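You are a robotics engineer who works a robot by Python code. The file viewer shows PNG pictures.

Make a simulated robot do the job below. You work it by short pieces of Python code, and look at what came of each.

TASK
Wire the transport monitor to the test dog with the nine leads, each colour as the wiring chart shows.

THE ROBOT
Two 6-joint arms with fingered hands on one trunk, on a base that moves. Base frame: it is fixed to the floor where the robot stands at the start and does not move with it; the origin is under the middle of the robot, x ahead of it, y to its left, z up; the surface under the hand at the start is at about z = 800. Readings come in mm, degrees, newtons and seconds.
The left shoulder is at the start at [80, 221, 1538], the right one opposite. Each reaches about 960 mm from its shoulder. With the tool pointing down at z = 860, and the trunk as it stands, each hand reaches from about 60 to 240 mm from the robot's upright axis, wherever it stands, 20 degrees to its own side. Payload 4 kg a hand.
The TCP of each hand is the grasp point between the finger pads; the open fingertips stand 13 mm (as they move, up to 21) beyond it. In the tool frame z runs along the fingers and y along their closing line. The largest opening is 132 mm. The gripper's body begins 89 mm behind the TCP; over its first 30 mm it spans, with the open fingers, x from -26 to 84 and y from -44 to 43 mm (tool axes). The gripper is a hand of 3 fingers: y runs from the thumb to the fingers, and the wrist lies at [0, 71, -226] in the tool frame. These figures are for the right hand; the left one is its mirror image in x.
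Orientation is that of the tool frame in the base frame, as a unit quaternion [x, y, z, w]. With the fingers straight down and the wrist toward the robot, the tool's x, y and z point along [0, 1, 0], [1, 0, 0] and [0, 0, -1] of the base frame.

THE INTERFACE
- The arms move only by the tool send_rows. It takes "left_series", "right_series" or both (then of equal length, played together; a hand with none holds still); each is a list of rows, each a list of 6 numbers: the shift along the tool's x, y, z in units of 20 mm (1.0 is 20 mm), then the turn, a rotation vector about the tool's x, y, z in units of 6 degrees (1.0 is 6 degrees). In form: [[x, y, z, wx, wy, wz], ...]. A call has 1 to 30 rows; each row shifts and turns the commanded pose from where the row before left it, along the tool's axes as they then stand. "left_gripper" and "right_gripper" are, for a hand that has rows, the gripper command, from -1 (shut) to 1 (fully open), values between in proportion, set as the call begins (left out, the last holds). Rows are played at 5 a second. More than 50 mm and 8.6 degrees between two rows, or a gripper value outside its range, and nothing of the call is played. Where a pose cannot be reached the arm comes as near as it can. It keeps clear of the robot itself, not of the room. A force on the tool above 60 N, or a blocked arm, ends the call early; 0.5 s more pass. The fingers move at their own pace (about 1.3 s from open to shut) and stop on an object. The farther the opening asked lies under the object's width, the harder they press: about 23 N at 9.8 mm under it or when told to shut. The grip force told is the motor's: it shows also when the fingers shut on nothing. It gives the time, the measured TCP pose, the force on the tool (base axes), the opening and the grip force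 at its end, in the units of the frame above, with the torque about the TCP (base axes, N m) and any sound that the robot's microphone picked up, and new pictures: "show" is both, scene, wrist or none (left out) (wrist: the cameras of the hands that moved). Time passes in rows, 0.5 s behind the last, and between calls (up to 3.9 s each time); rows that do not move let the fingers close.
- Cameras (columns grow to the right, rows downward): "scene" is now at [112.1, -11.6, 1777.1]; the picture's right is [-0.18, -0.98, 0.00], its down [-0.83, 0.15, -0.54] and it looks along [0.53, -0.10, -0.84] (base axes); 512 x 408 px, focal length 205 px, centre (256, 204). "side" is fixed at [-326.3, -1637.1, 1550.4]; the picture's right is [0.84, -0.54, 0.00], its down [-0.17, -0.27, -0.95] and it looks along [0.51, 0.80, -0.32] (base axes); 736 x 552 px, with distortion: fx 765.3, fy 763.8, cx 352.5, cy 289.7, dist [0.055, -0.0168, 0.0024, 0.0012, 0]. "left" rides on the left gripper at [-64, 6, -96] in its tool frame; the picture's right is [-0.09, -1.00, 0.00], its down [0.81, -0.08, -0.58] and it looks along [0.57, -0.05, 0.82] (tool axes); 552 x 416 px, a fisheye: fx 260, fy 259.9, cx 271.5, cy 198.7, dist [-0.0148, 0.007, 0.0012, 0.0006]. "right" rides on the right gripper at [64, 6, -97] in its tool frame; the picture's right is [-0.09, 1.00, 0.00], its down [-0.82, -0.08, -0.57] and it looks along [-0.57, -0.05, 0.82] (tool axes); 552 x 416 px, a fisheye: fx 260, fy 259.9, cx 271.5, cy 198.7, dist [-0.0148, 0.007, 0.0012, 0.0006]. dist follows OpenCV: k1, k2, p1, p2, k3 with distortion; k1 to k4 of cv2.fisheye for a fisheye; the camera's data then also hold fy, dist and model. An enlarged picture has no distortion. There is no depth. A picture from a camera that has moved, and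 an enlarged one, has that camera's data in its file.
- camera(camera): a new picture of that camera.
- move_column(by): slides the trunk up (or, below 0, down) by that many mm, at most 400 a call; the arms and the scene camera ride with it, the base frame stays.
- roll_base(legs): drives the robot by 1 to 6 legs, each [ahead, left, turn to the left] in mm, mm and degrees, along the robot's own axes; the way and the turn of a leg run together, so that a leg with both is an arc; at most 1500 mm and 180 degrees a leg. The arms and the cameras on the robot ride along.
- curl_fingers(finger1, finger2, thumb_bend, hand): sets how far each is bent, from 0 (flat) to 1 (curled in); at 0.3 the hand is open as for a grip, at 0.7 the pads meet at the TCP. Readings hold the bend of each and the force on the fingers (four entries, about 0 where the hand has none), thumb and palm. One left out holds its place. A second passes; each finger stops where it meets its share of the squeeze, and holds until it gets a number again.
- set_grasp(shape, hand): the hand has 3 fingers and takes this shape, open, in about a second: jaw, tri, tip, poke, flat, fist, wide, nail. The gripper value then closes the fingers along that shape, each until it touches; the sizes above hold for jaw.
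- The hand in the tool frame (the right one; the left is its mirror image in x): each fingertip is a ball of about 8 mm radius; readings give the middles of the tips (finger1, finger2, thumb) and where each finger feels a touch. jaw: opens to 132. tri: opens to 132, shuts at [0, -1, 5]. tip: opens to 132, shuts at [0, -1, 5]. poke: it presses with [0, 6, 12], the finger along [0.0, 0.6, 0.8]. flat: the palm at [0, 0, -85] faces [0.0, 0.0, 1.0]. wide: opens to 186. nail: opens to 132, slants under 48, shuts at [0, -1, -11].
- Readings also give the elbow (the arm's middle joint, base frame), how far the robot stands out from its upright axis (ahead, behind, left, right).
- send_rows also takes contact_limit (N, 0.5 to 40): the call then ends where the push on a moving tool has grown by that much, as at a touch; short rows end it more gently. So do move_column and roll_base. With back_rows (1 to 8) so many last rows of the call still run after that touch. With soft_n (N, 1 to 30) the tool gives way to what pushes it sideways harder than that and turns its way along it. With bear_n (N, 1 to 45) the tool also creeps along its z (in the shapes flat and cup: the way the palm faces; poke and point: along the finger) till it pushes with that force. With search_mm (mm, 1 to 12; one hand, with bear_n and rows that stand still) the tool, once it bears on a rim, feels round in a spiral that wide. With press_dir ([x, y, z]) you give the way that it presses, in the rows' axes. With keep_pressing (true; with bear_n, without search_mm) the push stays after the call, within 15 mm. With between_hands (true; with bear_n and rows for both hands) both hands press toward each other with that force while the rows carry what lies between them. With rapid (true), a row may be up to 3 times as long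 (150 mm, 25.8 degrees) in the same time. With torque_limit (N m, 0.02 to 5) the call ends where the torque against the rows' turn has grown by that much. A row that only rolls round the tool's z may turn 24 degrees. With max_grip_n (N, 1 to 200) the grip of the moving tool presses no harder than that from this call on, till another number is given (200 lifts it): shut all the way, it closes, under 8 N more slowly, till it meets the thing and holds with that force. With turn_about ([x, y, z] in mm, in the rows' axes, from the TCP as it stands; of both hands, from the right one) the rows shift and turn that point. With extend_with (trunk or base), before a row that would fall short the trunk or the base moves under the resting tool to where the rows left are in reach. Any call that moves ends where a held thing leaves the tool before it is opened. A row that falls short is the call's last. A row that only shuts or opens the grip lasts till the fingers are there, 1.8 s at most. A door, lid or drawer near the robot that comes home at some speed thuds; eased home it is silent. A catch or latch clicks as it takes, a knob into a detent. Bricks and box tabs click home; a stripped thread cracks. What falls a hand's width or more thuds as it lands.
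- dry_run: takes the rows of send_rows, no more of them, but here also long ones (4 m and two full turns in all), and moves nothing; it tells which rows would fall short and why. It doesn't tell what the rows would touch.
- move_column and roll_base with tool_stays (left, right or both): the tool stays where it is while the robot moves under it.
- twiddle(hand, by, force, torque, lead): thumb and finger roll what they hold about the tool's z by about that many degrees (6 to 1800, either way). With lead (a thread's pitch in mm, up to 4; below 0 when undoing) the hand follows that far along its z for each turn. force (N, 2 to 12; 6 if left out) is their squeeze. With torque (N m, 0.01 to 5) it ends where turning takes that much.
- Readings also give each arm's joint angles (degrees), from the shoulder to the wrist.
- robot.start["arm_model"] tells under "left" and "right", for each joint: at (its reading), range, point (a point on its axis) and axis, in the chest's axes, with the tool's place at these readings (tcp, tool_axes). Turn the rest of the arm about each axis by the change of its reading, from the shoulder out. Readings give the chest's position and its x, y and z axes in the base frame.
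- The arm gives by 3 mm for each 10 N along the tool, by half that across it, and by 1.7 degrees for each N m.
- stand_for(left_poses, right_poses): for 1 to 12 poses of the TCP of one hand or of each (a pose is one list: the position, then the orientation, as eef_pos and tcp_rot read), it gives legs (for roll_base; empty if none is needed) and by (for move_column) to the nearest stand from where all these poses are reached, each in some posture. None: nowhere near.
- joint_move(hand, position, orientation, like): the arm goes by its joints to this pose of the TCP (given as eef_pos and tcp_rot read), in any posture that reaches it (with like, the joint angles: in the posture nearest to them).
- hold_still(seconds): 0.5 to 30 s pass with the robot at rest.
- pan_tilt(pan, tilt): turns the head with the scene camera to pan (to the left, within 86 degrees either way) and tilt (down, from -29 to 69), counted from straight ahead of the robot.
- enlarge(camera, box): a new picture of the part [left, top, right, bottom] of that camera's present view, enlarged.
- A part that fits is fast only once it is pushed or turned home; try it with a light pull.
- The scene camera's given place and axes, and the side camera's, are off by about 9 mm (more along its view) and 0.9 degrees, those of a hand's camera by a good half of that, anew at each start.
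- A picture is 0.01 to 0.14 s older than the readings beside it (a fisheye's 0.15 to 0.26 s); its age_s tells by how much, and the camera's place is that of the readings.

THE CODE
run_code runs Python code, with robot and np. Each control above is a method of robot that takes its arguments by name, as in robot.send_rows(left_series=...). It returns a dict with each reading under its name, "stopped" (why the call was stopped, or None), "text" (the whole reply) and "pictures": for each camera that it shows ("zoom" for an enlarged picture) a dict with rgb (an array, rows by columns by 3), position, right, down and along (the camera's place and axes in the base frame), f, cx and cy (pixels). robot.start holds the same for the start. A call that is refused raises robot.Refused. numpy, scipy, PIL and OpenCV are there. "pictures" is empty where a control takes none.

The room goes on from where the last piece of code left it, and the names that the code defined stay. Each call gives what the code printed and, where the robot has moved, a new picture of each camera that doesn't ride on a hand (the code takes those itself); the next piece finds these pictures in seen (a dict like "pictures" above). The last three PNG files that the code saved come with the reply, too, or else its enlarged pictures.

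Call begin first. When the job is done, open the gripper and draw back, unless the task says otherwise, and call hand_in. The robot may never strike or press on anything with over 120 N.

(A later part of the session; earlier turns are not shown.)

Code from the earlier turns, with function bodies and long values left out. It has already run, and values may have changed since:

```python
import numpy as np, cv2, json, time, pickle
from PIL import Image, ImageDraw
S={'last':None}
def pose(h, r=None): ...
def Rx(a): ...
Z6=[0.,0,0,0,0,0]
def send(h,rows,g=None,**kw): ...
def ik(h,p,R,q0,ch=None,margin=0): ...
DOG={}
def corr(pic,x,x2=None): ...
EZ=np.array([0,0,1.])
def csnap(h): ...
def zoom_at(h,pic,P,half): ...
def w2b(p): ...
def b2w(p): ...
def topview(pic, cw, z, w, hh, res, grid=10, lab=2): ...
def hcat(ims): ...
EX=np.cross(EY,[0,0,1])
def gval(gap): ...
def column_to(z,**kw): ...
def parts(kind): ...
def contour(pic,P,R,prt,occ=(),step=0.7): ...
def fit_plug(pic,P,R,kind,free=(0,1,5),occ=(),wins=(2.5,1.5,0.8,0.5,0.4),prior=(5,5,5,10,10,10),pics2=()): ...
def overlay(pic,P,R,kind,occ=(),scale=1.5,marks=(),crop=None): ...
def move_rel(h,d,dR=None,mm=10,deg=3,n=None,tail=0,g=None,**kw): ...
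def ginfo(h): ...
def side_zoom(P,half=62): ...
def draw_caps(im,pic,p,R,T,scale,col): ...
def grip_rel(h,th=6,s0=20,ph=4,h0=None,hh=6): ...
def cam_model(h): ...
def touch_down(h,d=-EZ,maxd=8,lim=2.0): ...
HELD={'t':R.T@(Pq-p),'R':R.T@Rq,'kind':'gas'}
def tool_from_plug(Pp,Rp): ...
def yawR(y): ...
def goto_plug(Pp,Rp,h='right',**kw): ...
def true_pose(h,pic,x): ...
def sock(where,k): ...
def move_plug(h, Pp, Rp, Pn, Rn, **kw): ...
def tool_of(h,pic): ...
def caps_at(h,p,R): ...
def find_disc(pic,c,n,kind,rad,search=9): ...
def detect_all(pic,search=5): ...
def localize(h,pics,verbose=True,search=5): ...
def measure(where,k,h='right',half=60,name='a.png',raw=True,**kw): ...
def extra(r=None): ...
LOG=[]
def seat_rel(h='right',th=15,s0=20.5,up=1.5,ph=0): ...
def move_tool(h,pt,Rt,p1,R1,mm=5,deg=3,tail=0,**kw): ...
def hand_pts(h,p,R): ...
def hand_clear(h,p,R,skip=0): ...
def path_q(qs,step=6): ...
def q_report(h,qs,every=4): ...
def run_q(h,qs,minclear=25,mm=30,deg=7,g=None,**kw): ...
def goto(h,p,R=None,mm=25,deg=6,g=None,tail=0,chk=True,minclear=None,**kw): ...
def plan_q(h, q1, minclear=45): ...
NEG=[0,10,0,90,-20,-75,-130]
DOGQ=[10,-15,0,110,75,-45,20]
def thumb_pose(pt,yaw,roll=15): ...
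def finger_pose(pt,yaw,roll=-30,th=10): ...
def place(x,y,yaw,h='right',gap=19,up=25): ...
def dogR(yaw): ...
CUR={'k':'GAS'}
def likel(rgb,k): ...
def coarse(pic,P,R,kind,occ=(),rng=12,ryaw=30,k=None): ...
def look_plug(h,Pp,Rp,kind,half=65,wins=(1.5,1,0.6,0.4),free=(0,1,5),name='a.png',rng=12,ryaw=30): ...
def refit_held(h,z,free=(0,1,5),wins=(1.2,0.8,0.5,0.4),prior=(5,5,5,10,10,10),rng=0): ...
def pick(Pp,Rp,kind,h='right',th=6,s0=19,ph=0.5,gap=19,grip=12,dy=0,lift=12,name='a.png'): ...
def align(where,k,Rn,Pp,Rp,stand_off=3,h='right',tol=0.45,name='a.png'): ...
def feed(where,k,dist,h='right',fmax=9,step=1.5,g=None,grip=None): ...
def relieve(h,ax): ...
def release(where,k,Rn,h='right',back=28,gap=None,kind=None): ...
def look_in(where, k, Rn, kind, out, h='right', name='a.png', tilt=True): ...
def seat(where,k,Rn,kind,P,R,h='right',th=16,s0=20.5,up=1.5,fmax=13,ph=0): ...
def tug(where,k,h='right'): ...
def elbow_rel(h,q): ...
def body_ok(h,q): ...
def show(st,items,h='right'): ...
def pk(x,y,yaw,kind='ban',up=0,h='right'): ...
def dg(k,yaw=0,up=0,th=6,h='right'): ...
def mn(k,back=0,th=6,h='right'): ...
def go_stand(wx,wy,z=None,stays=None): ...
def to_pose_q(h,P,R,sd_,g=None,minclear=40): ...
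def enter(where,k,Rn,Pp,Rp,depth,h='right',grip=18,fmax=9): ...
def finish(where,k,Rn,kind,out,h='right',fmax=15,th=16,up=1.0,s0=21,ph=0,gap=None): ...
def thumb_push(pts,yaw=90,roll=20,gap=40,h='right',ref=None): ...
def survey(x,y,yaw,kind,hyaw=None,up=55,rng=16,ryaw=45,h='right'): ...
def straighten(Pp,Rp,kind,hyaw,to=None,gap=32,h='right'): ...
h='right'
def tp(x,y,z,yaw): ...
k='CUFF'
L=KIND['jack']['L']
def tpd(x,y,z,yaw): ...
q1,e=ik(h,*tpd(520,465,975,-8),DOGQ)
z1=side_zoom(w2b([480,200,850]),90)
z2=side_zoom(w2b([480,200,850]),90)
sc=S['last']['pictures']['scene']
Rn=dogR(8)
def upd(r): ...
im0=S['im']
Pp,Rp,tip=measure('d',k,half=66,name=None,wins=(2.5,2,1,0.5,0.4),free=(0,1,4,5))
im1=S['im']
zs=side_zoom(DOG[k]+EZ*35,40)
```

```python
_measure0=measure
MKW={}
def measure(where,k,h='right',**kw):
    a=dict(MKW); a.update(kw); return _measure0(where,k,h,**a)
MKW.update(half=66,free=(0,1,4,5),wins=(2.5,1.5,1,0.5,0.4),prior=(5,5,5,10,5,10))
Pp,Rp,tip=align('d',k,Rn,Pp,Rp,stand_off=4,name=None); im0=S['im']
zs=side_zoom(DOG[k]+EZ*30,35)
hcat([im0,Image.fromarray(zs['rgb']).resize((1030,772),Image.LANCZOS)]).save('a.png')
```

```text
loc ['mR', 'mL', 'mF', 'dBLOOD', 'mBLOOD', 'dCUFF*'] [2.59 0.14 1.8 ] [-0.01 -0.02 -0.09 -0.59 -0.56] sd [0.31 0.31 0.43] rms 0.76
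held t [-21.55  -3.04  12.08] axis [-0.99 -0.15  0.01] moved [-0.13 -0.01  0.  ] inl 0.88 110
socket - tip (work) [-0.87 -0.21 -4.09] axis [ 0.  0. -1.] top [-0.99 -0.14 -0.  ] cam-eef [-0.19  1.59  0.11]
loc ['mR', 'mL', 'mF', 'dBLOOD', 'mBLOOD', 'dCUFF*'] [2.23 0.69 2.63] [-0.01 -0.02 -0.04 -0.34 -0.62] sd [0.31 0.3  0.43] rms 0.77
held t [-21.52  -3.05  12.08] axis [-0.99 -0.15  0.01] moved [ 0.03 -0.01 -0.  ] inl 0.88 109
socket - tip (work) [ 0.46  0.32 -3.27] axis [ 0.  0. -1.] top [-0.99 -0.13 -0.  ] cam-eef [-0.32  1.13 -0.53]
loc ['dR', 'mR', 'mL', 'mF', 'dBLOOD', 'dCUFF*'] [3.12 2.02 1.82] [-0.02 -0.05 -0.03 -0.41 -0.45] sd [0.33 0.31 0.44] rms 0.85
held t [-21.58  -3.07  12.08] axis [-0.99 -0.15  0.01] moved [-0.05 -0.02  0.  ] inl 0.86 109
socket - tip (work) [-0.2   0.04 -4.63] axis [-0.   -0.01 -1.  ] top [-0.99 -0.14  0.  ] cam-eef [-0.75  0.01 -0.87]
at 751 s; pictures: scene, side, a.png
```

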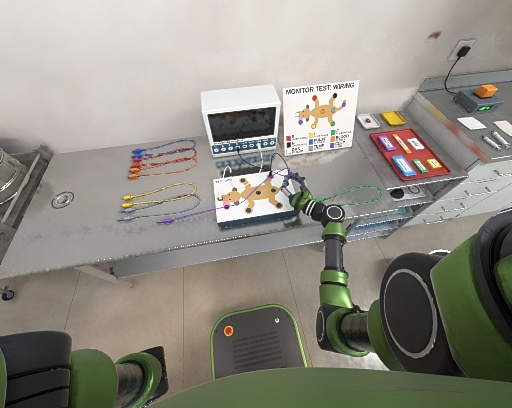

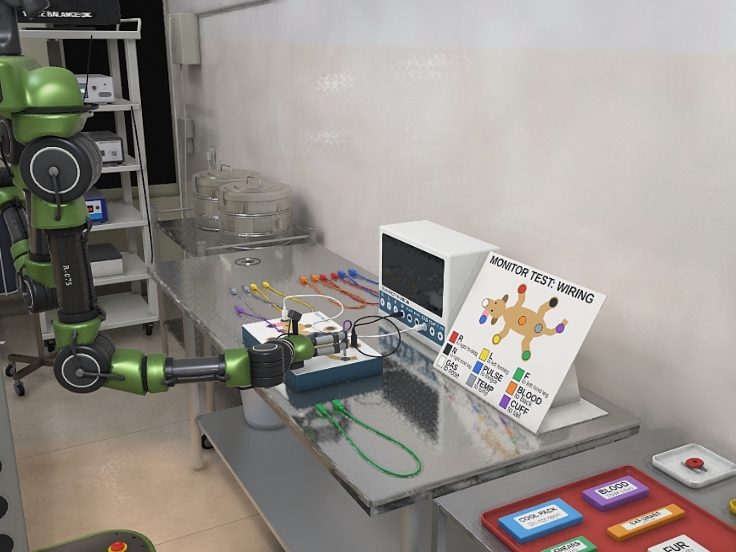

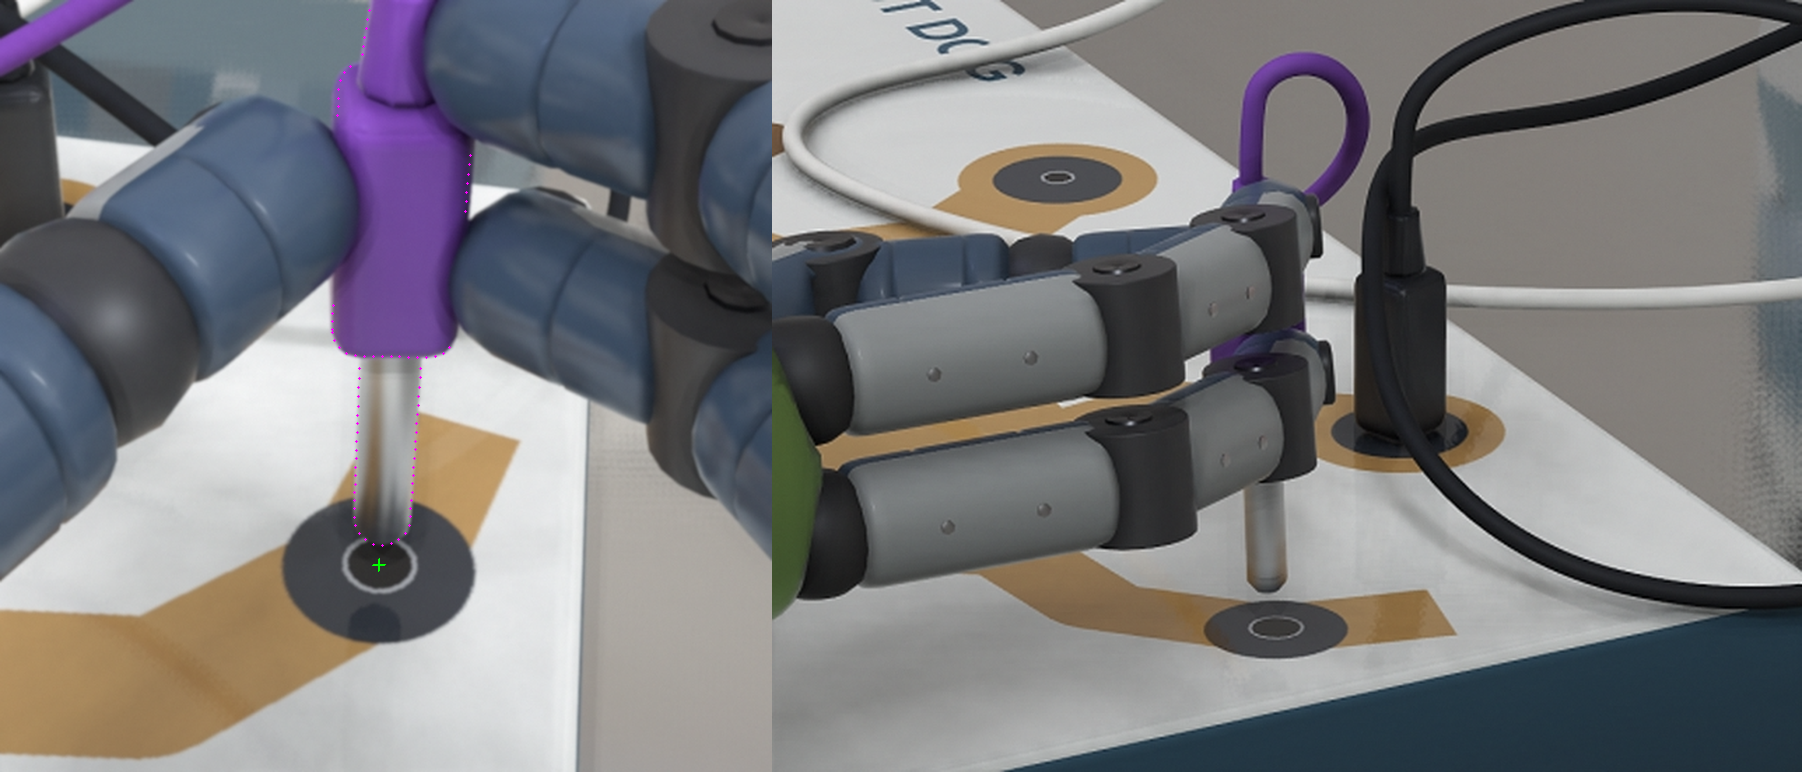

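```python
HELD['t']=HELD['t']+np.array([0.9,0,-1.3])
move_rel(h,EX*1.2-EZ*2,mm=1,tail=3)
zs=side_zoom(DOG[k]+EZ*30,35)
done,f=feed('d',k,8,fmax=3.5)
Pp,Rp,tip=measure('d',k,name=None); im0=S['im']
zs2=side_zoom(DOG[k]+EZ*30,35)
hcat([zs['rgb'],im0.resize((552,552)),zs2['rgb']]).save('a.png')
```

```text
feed (mm, axial N, side N) [(1.5, -0.1, 0.2), (3.0, 0.1, 0.3), (4.5, -0.3, 0.1), (6.0, 0.0, 0.1), (7.5, 0.0, 0.1), (8.0, -0.1, 0.1)]
loc ['mR', 'mL', 'mF', 'dBLOOD', 'mBLOOD', 'dCUFF*'] [1.92 0.48 1.3 ] [-0.02 -0.05 -0.   -0.36 -0.54] sd [0.3  0.29 0.39] rms 0.61
held t [-20.45  -3.07  10.77] axis [-0.99 -0.15  0.02] moved [ 0.23 -0.   -0.  ] inl 0.87 110
socket - tip (work) [-0.31  0.07  3.48] axis [ 0.01 -0.01 -1.  ] top [-0.99 -0.14 -0.01] cam-eef [-0.22 -0.72 -1.31]
at 759 s; pictures: scene, side
```

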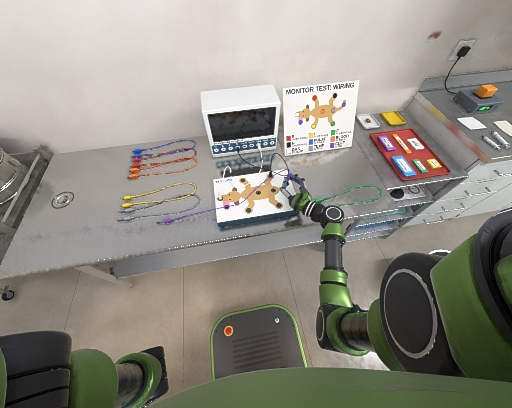

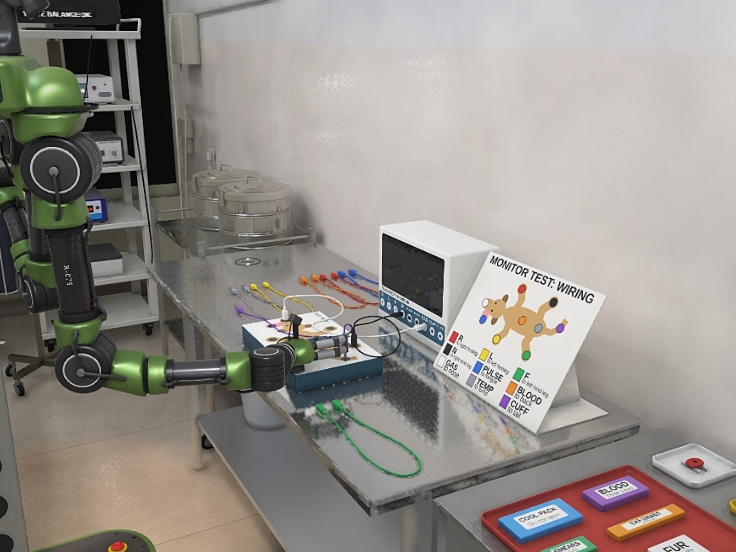

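```python
done,f=feed('d',k,6,fmax=6)
Pp,Rp,tip=measure('d',k,name=None,free=(0,1,5)); im0=S['im']
zs2=side_zoom(DOG[k]+EZ*30-EX*80,60)
hcat([im0,Image.fromarray(zs2['rgb']).resize((1030,772),Image.LANCZOS)]).save('a.png'); print(b2w(pose(h)[0]))
```

```text
feed (mm, axial N, side N) [(1.5, -0.4, 0.2), (3.0, -0.1, 0.4), (4.5, -0.2, 0.1), (6.0, -0.3, 0.5)]
loc ['mR', 'mL', 'mF', 'dBLOOD', 'mBLOOD', 'dCUFF*'] [2.04 0.83 2.36] [-0.01 -0.04 -0.04 -0.45 -0.57] sd [0.3  0.28 0.38] rms 0.73
held t [-20.56  -3.25  10.77] axis [-0.99 -0.16  0.02] moved [-0.11 -0.17 -0.  ] inl 0.81 111
socket - tip (work) [-0.64  0.08  9.14] axis [ 0.01  0.01 -1.  ] top [-0.99 -0.14 -0.01] cam-eef [ 0.27 -0.02 -1.24]
[ 536.89 -231.46  888.2 ]
at 764 s; pictures: scene, side, a.png
```

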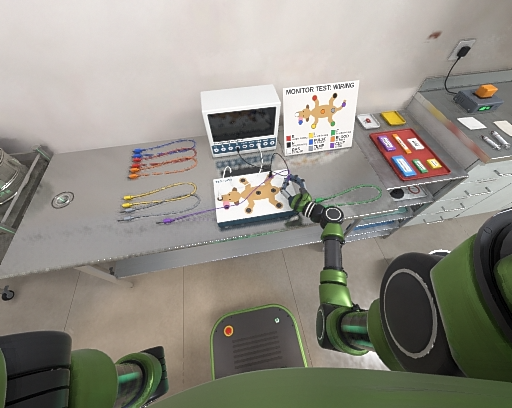

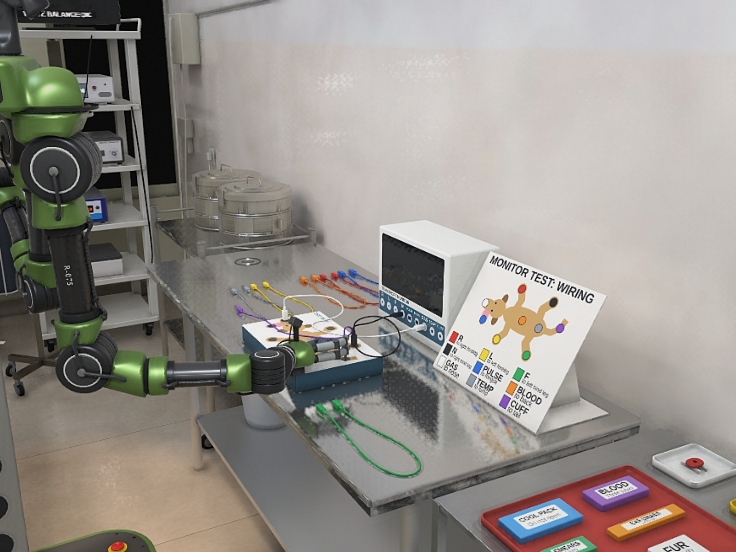

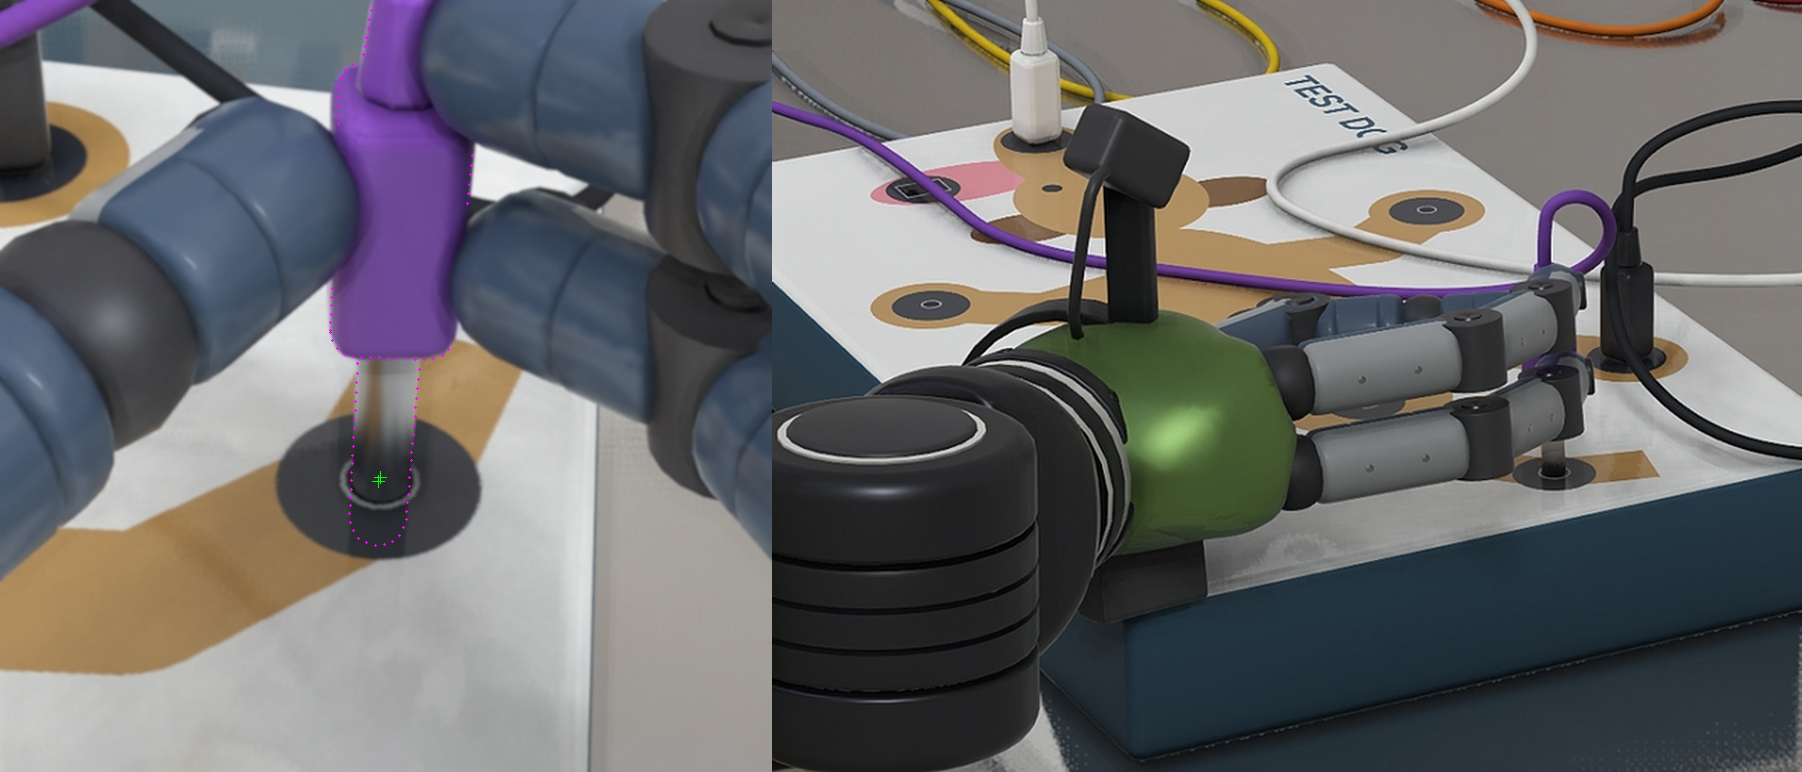

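```python
release('d',k,Rn,h,kind='jack')
P,R,out=look_in('d',k,Rn,'jack',16,h)
```

```text
loc ['mR', 'mL', 'mF', 'dBLOOD', 'dCUFF*'] [2.09 0.76 0.96] [-0.03  0.   -0.05 -0.46 -0.46] sd [0.41 0.33 0.45] rms 0.6
stands off 21.46 side 0.55 roll/pitch/yaw [21.18 -2.06 -0.16] inl 0.57
at 768 s; pictures: scene, side, a.png
```

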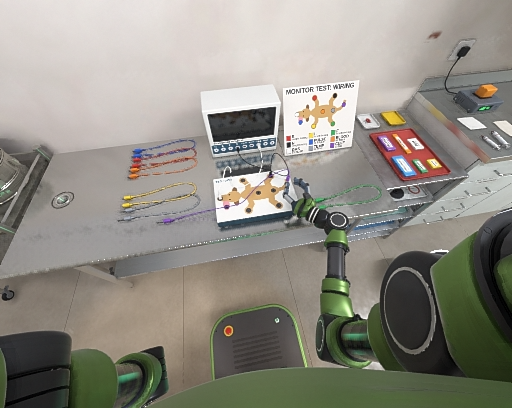

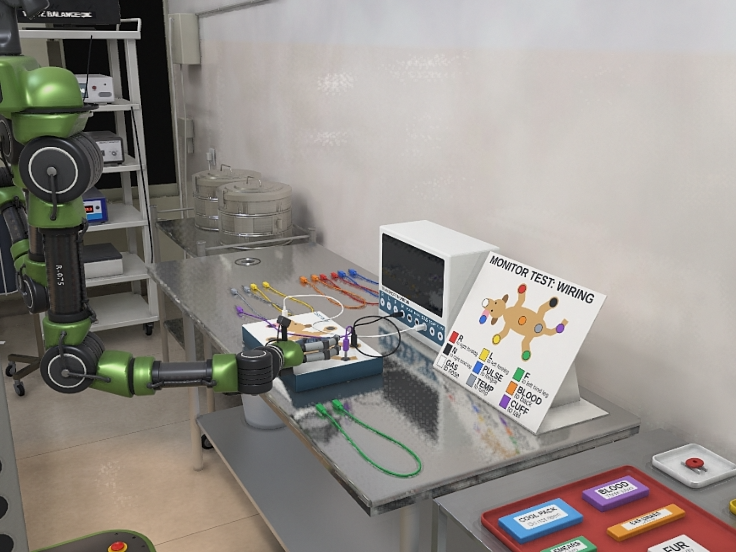

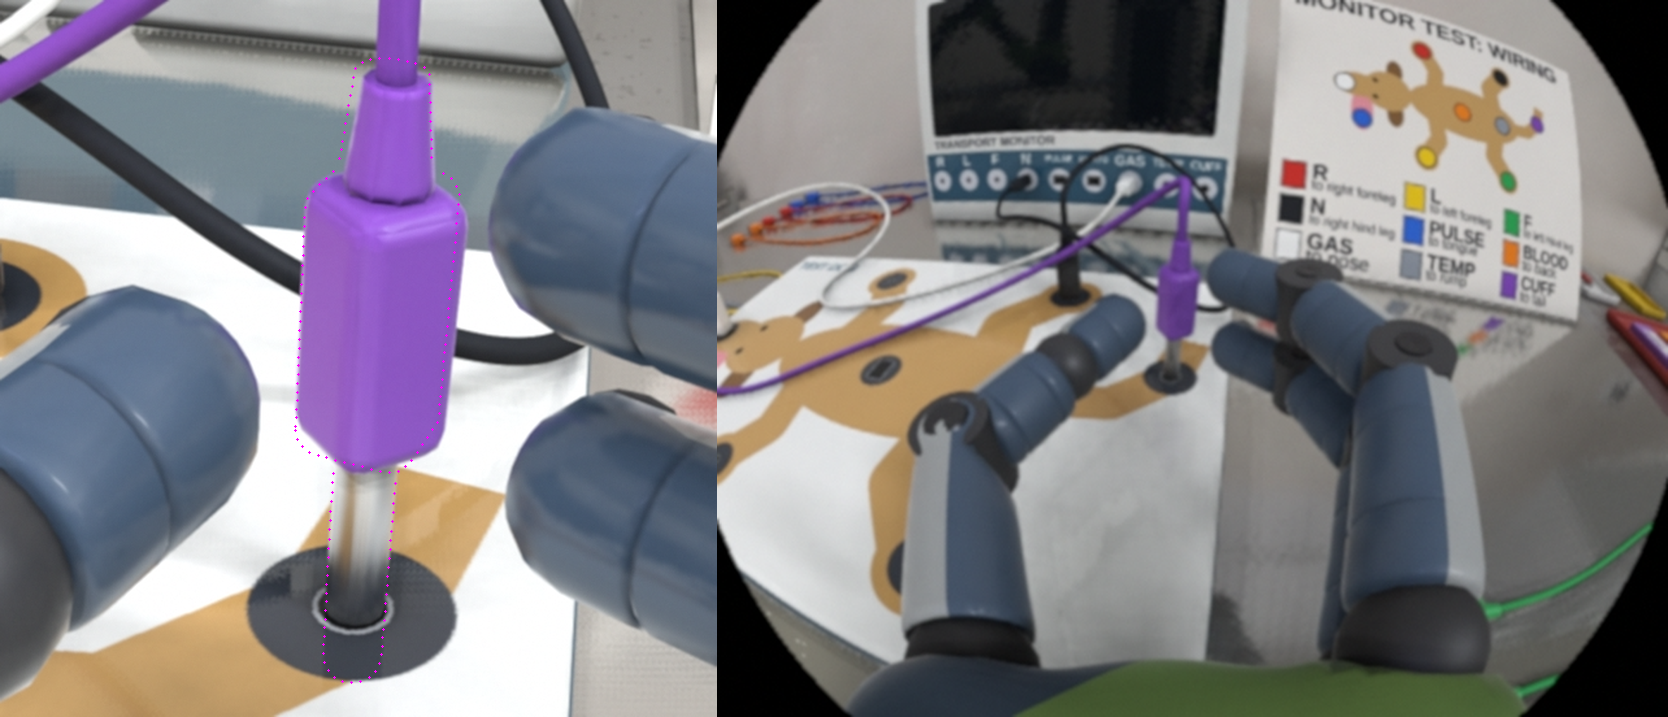

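```python
n0=len(LOG)
send(h,[Z6]*3,g=gval(22))
seat('d',k,Rn,'jack',DOG[k]+EZ*21,Rn,h,th=16,s0=21,up=1.0,fmax=15)
release('d',k,Rn,h,kind='jack',gap=21)
P,R,out=look_in('d',k,Rn,'jack',0,h,name=None,tilt=False)
hcat([S['seatim'],S['im'].resize((552,552))]).save('a.png'); print(LOG[n0:])
```

```text
loc ['dR', 'mR', 'dL', 'mL', 'mF', 'dBLOOD', 'mCUFF', 'dCUFF*'] [3.06 1.4  0.95] [ 0.04  0.04 -0.03 -0.3  -0.63] sd [0.22 0.28 0.33] rms 0.72
gap 21.5 gf 0.2 tips [[12.2, 19.3, 5.8], [-12.1, 18.7, 4.7], [0.2, -20.7, 4.3]] ff [0.1, 0.1, 0.1, 0.0, 0.0, 0.1] F [ 0.    0.22 -0.1 ] T [-0.01, 0.01, 0.03] p [ 543.16 -231.91  887.8 ] stop None []
gap 9.0 gf 19.8 tips [[11.4, 11.5, 4.2], [-12.2, 14.3, 5.2], [0.3, -11.6, 3.5]] ff [7.9, 11.5, 0.1, 0.0, 16.7, 0.0] F [-0.41 -0.35  0.42] T [-0.05, 0.0, 0.03] p [ 542.88 -232.24  887.8 ] stop None [('right_touch', [[8.9, 6.8, 3.7], [-11.6, 9.0, 6.2], [0.6, -4.0, 6.5]])]
NOTE ['heard: snap']
feed (mm, axial N, side N) [(1.5, 3.1, 1.0), (3.0, 4.0, 1.3), (4.5, 5.1, 0.9), (6.0, 6.5, 1.9), (7.5, 5.0, 1.8), (9.0, 5.1, 2.1), (10.5, 4.0, 1.6), (12.0, 6.9, 2.0), (13.5, 7.9, 2.3), (15.0, 9.9, 1.5), (16.5, 10.2, 1.8), (18.0, 11.7, 1.4), (19.5, 10.8, 1.1), (21.0, 11.3, 2.9), (22.5, 11.0, 3.1), (24.0, 11.4, 2.9), (25.5, 10.6, 2.8), (27.0, 11.6, 3.1), (28.5, 13.1, 1.5), (30.0, 14.8, 1.4)]
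gap 9.2 gf 19.5 tips [[12.1, 9.2, 3.7], [-12.2, 14.3, 5.2], [0.3, -11.6, 3.5]] ff [13.3, 11.3, 0.1, 0.0, 19.6, 0.0] F [-1.26  0.71 14.81] T [-0.12, -0.03, 0.0] p [ 542.2 -231.3  867.2] stop None [('right_touch', [[7.4, 6.9, 4.2], [-10.9, 9.5, 5.7], [0.0, -4.4, 5.4]])]
loc ['mR', 'dL', 'mL', 'mF', 'dBLOOD', 'mBLOOD', 'mTEMP', 'dCUFF*'] [1.94 0.89 0.98] [ 0.04 -0.01 -0.07 -0.49 -0.47] sd [0.21 0.27 0.31] rms 0.56
stands off -0.14 side 0.71 roll/pitch/yaw [16.37  0.   -0.28] inl 0.49
[(794.2, ['heard: snap'])]
at 804 s; pictures: scene, side, a.png
```

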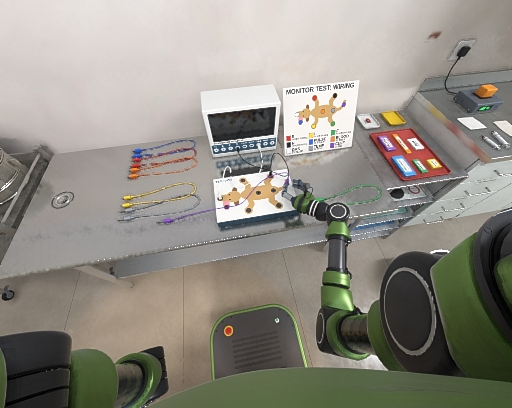

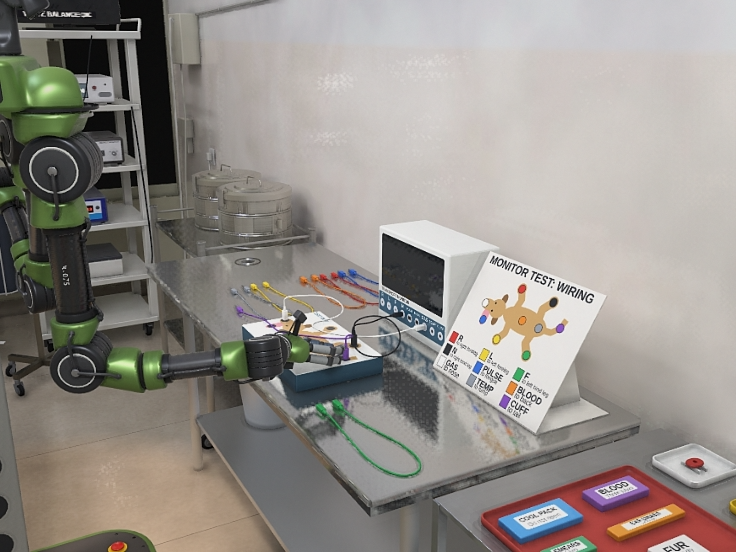

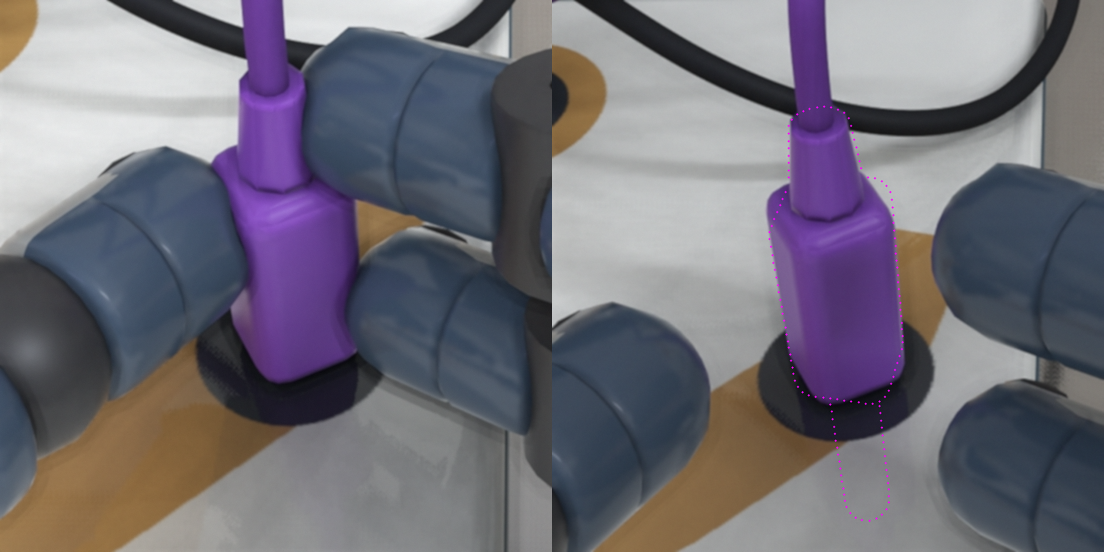

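```python
def look_in(where,k,Rn,kind,out,h='right',name='a.png',tilt=True,span=6):
    Sx,ax=sock(where,k); pic=csnap(h); z=zoom_at(h,pic,Sx-ax*(out+12),52); x=localize(h,[pic,z]); z=corr(z,np.zeros(6),x)
    pt,Rt=tool_of(h,z); oc=caps_at(h,pt,Rt); lk=likel(z['rgb'],CUR['k']); cand=[]
    for ro in ([0] if kind.startswith('rect') else [0,-14,14,-28,28,45]):
        best=(-9,out); Rr=Rn@Rx(ro)
        for o_ in np.arange(max(-1,out-span),out+span+.1,1.0):
            c,sc=contour(z,Sx-ax*o_,Rr,parts(kind),oc,1.0); c=[a for a in c if a[0]!=1]
            U=np.array([a[2] for a in c]);N=np.array([a[3] for a in c]); smp=lambda t: cv2.remap(lk,(U[:,:1]+N[:,:1]*t*sc).astype(np.float32),(U[:,1:]+N[:,1:]*t*sc).astype(np.float32),cv2.INTER_LINEAR)
            s=float(np.mean(smp(-0.8)-smp(0.8)))
            if s>best[0]: best=(s,o_)
        P,R,o=fit_plug(z,Sx-ax*best[1],Rr,kind,free=(0,1,3,4,5) if tilt else (0,1,3,5),occ=oc,wins=(1.5,1,0.5,0.4),prior=(3,0.5,1,8,3,5))
        cand.append((o['inl'],ro,P,R,o))
    _,ro,P,R,o=max(cand,key=lambda c:c[0])
    outm=float((Sx-P)@ax); print('stands off',round(outm,2),'side',round(o['x'][1],2),'roll/pitch/yaw',o['x'][3:]+[ro,0,0],'inl',round(o['inl'],2))
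    S['z']=z; S['im']=overlay(z,P,R,kind,oc,scale=1.3); S['pic']=pic; S['roll']=o['x'][3]+ro
    if name: hcat([S['im'],Image.fromarray(pic['rgb']).resize((951,717),Image.LANCZOS)]).save(name)
    return P,R,outm
P,R,out=look_in('d',k,Rn,'jack',0,h,name=None,tilt=False)
move_rel(h,Rn[:,2]*35+EZ*10,mm=8); move_rel(h,Rn[:,2]*15+EZ*90,mm=15,tail=2)
zs=side_zoom(DOG[k]+EZ*20,35)
hcat([S['im'],Image.fromarray(zs['rgb']).resize((956,717),Image.LANCZOS)]).save('a.png')
sc=robot.camera(camera='scene')['pictures']['scene']; topview(sc,(560,200),802,800,500,0.8,50,2).save('b.png')
```

```text
loc ['mR', 'dL', 'mL', 'mF', 'dBLOOD', 'mBLOOD', 'mTEMP', 'dCUFF*'] [1.95 0.9  0.97] [ 0.04 -0.01 -0.08 -0.48 -0.48] sd [0.21 0.27 0.31] rms 0.56
stands off 0.9 side 0.37 roll/pitch/yaw [68.24  0.   -2.16] inl 0.67
at 808 s; pictures: scene, side, a.png, b.png
```

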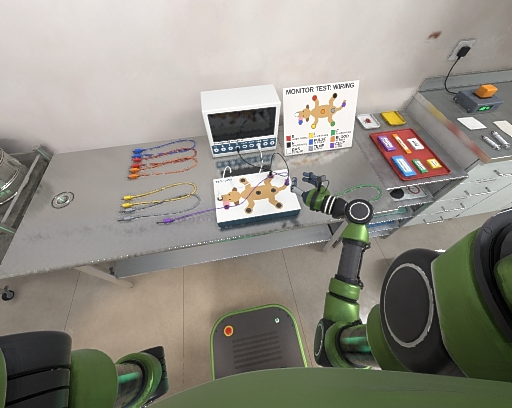

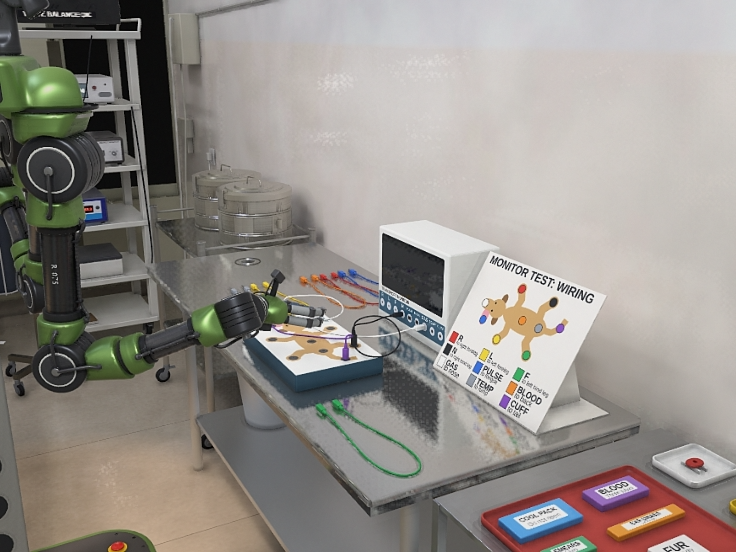

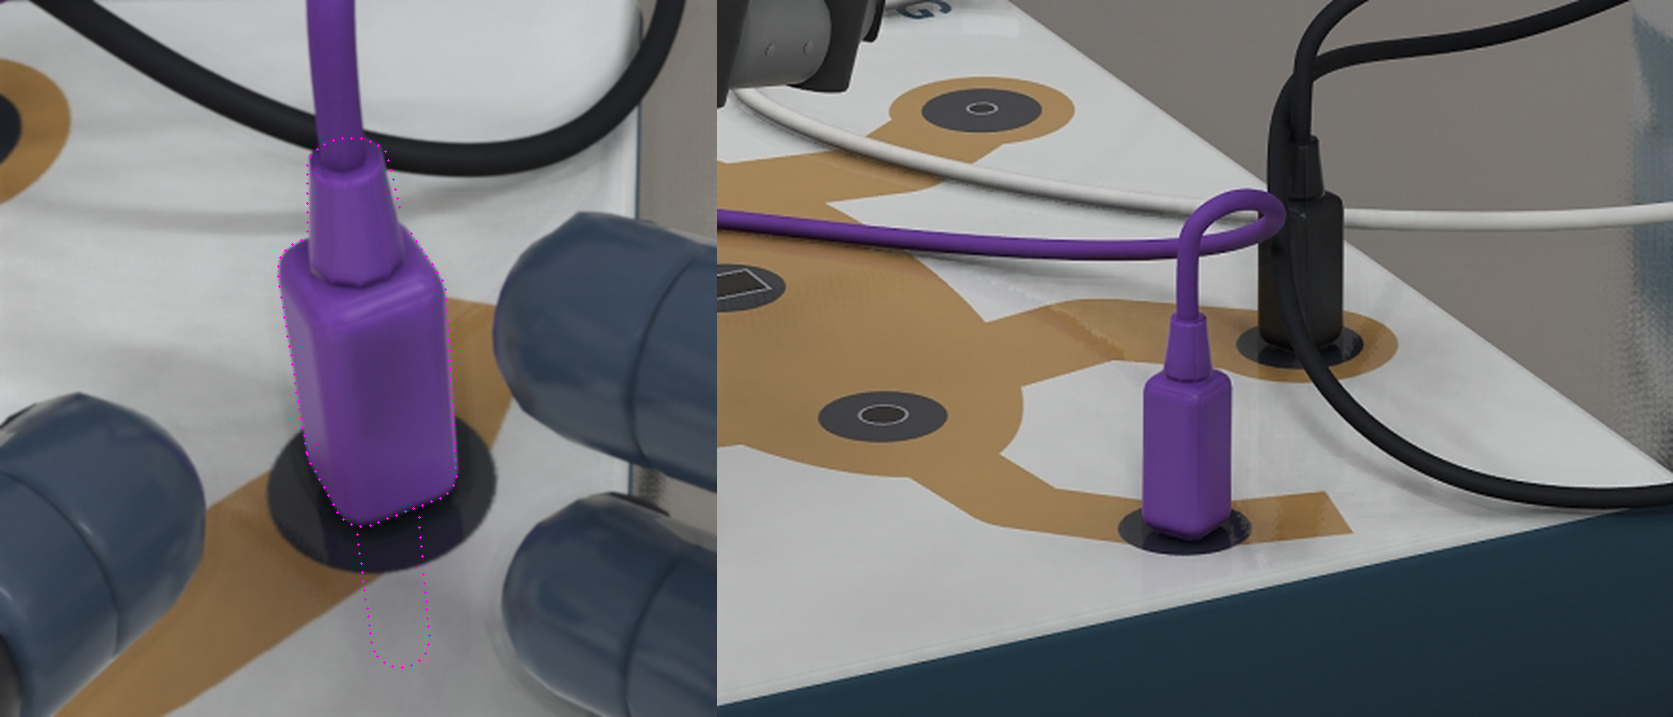

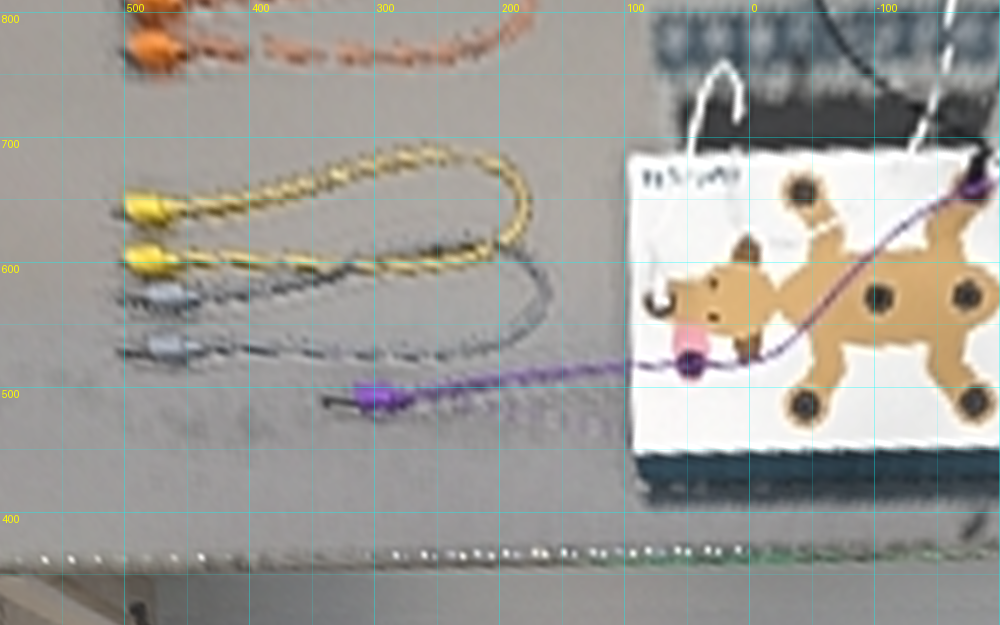

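```python
show((20,200,1320),[('B',pk(482,308,97,'jack'),NEG),('Bup',pk(482,200,80,'jack',up=180),NEG)])
show((20,250,1320),[('B',pk(482,308,97,'jack'),NEG),('Bup',pk(482,200,80,'jack',up=180),NEG)])
P,R=pk(420,60,85,'jack',up=210)
to_pose_q(h,P,R,NEG,g=gval(24))
go_stand(20,220)
Pp,Rp=survey(482,308,96,'jack',up=55,rng=16,ryaw=21)
```

```text
stand (20, 200, 1320)
    B [ -41.    8.  102.  -17.  -75. -145.] err 0.0 margin 27 arm 159 body 135
    Bup [ -32.   15.  129.  -22. -108. -150.] err 0.1 margin 7 arm 156 body 177
stand (20, 250, 1320)
    B [ -36.    4.  108.  -14.  -74. -150.] err 0.0 margin 22 arm 163 body 117
    Bup [ -25.   12.  133.  -18. -108. -155.] err 0.0 margin 7 arm 156 body 169
plan clear 119
q [ -33.1   24.1    0.   119.3  -20.2 -106.9 -151.8] min clear 116
base [38.7, 220.1, -4.8] None
plug [479.68 307.14 806.  ] yaw 88.0 score 0.77 inl 0.94 206 cam-eef [-0.52  0.82 -0.68]
at 823 s; pictures: scene, side, a.png
```

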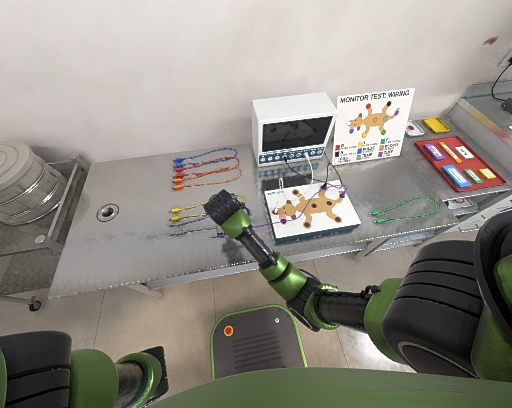

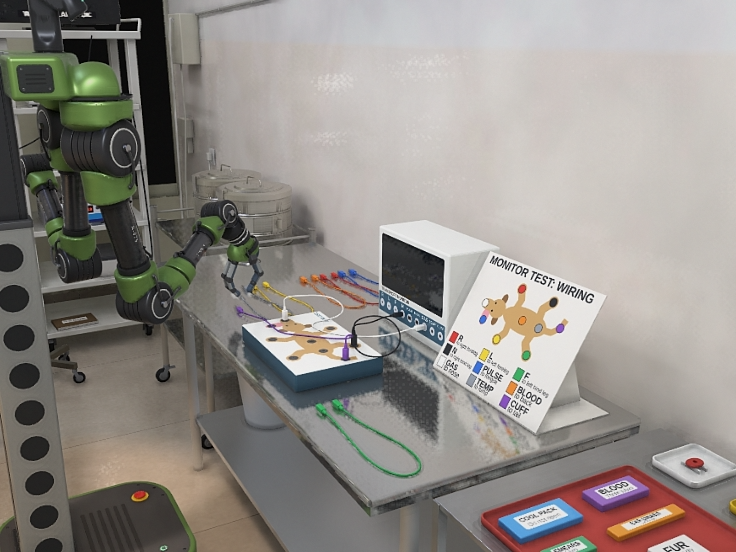

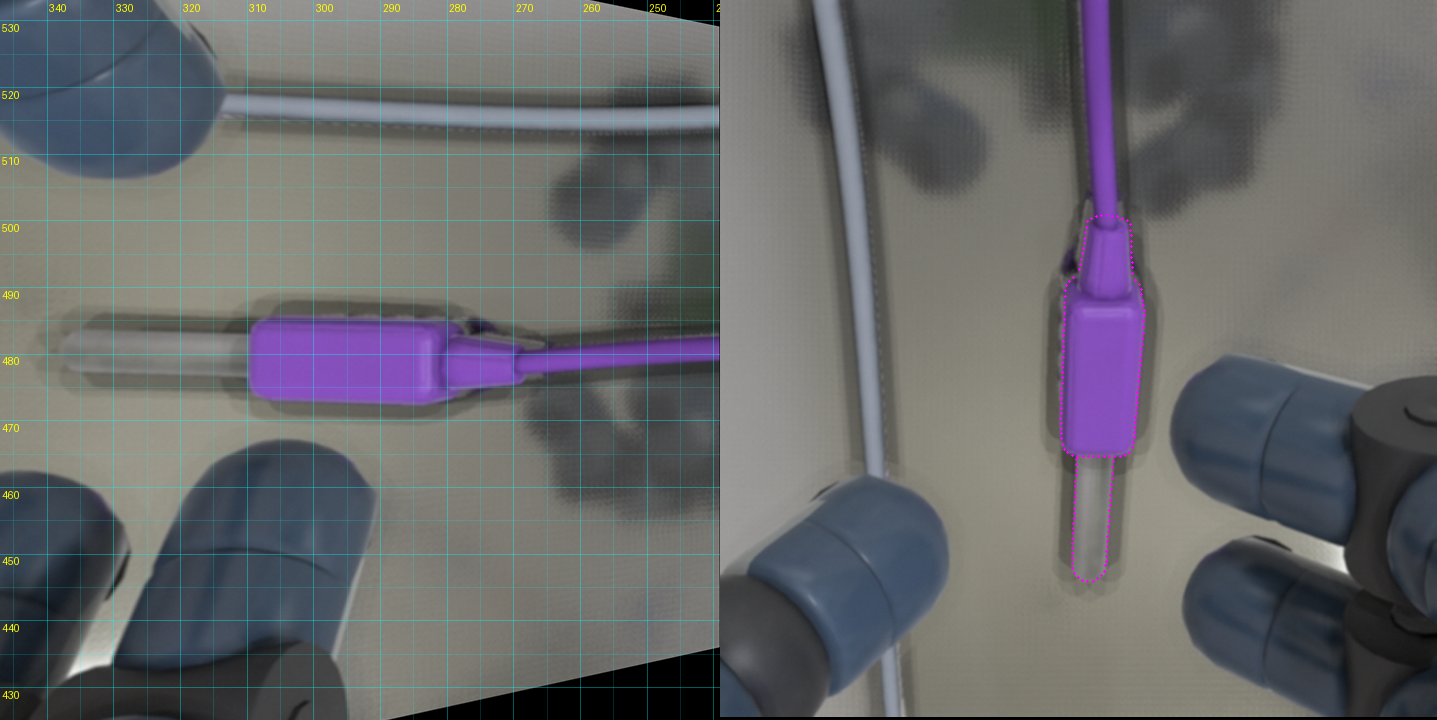

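```python
pick(Pp,Rp,'jack',s0=16)
```

```text
plug [479.46 306.13 806.  ] yaw 88.2 score 0.82 inl 0.91 200 cam-eef [-0.83  0.26  1.81]
gap 18.9 gf 0.0 tips [[12.5, 17.1, 4.7], [-11.6, 16.8, 4.7], [-0.6, -18.6, 3.3]] ff [1.2, 0.0, 0.1, 0.0, 0.0, 0.1] F [ 0.39 -0.15  1.4 ] T [-0.03, -0.05, 0.0] p [481.75 290.61 815.6 ] stop None [('right_touch', [[16.3, 16.1, 14.4], None, None])]
gap 10.1 gf 12.3 tips [[12.0, 11.5, 5.2], [-12.1, 12.4, 4.9], [0.0, -13.0, 2.5]] ff [5.6, 5.7, 0.0, 0.0, 10.5, 0.0] F [-0.34 -0.05  0.91] T [-0.02, 0.01, 0.02] p [481.65 290.6  815.4 ] stop None [('right_touch', [[12.2, 7.7, 6.6], [-10.8, 5.5, 4.7], [-0.4, -5.7, 3.5]])]
held t [-14.88   0.02  11.41] axis [-0.99 -0.    0.1 ] moved [ 0.46 -0.23 -0.05] inl 0.77 136
gap 10.1 gf 11.7 tips [[12.0, 11.5, 5.2], [-12.1, 12.4, 4.9], [0.0, -13.0, 2.5]] ff [4.9, 5.7, 0.0, 0.0, 10.6, 0.0] F [-0.36  0.09  0.18] T [-0.02, -0.01, 0.02] p [481.03 289.65 828.8 ] stop None [('right_touch', [[12.3, 7.5, 4.9], [-10.8, 4.9, 5.5], [0.0, -6.5, 3.4]])]
held t [-14.76  -0.83  11.39] axis [-0.99 -0.03  0.1 ] moved [ 0.12 -0.86 -0.02] inl 0.77 135
at 833 s; pictures: scene, side, a.png
```

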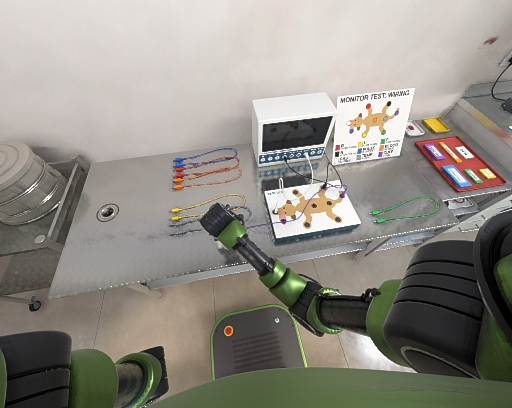

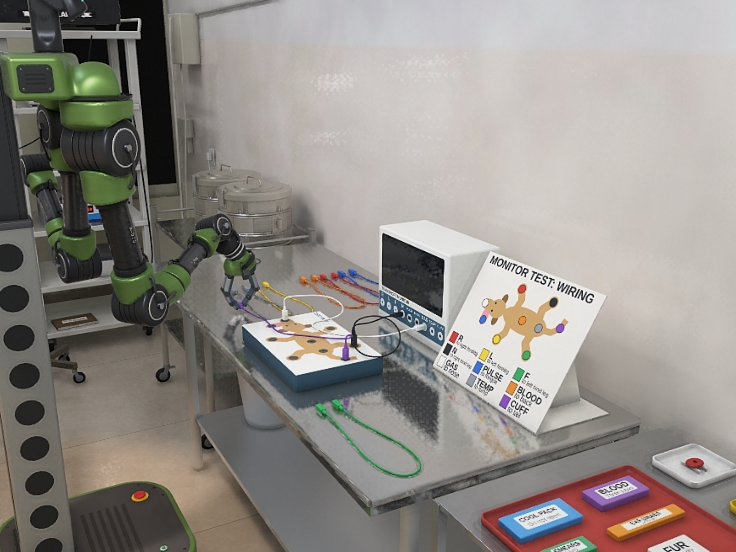

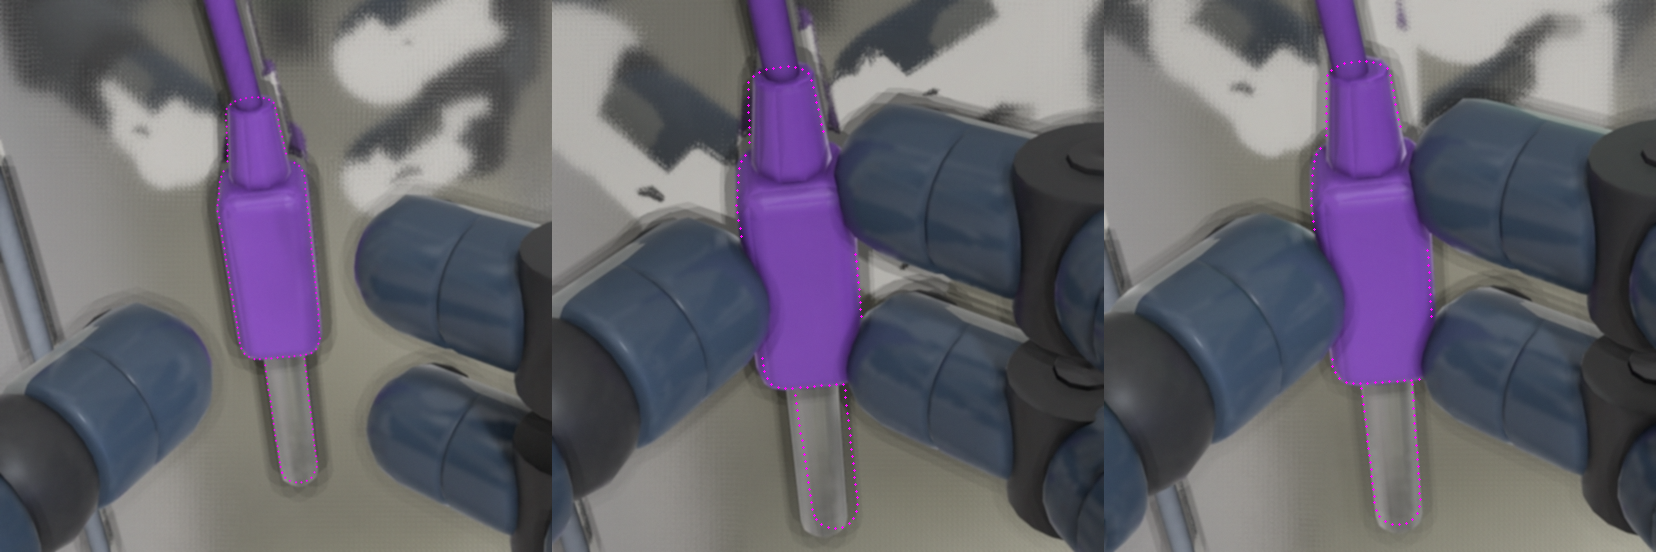

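```python
goto_plug(w2b([475,260,880]),yawR(86),mm=12,deg=4)
goto_plug(w2b([490,180,980]),yawR(75),mm=15,deg=4)
go_stand(20,110); column_to(1580); ginfo(h)
z1=side_zoom(w2b([560,-150,1020]),170)
go_stand(20,-380); ginfo(h)
z2=side_zoom(w2b([560,-250,1020]),170)
hcat([z1['rgb'],z2['rgb']]).save('a.png')
```

```text
base [31.0, 113.6, -4.6] None
chest [33.8, 112.2, 1577.2] None
gap 9.4 gf 12.0 tips [[12.0, 11.5, 5.2], [-12.1, 12.4, 4.9], [0.1, -13.0, 3.5]] ff [5.9, 5.2, 0.1, 0.0, 11.0, 0.1] F [ 0.98  0.29 -0.8 ] T [-0.01, 0.02, 0.0] p [ 486.76   54.94 1244.7 ] stop None [('right_touch', [[12.7, 6.3, 4.1], [-11.8, 5.9, 5.0], [0.1, -5.8, 3.9]])]
base [-14.9, -379.2, -4.8] None
gap 9.4 gf 11.9 tips [[12.0, 11.5, 5.2], [-12.1, 12.4, 4.9], [0.1, -13.0, 3.5]] ff [5.9, 5.1, 0.0, 0.0, 11.0, 0.0] F [0.29 0.13 0.1 ] T [-0.05, 0.0, 0.02] p [ 483.57 -438.64 1246.2 ] stop None [('right_touch', [[12.1, 5.8, 3.7], [-10.7, 5.7, 4.8], [0.0, -5.5, 3.4]])]
at 846 s; pictures: scene, side, a.png
```

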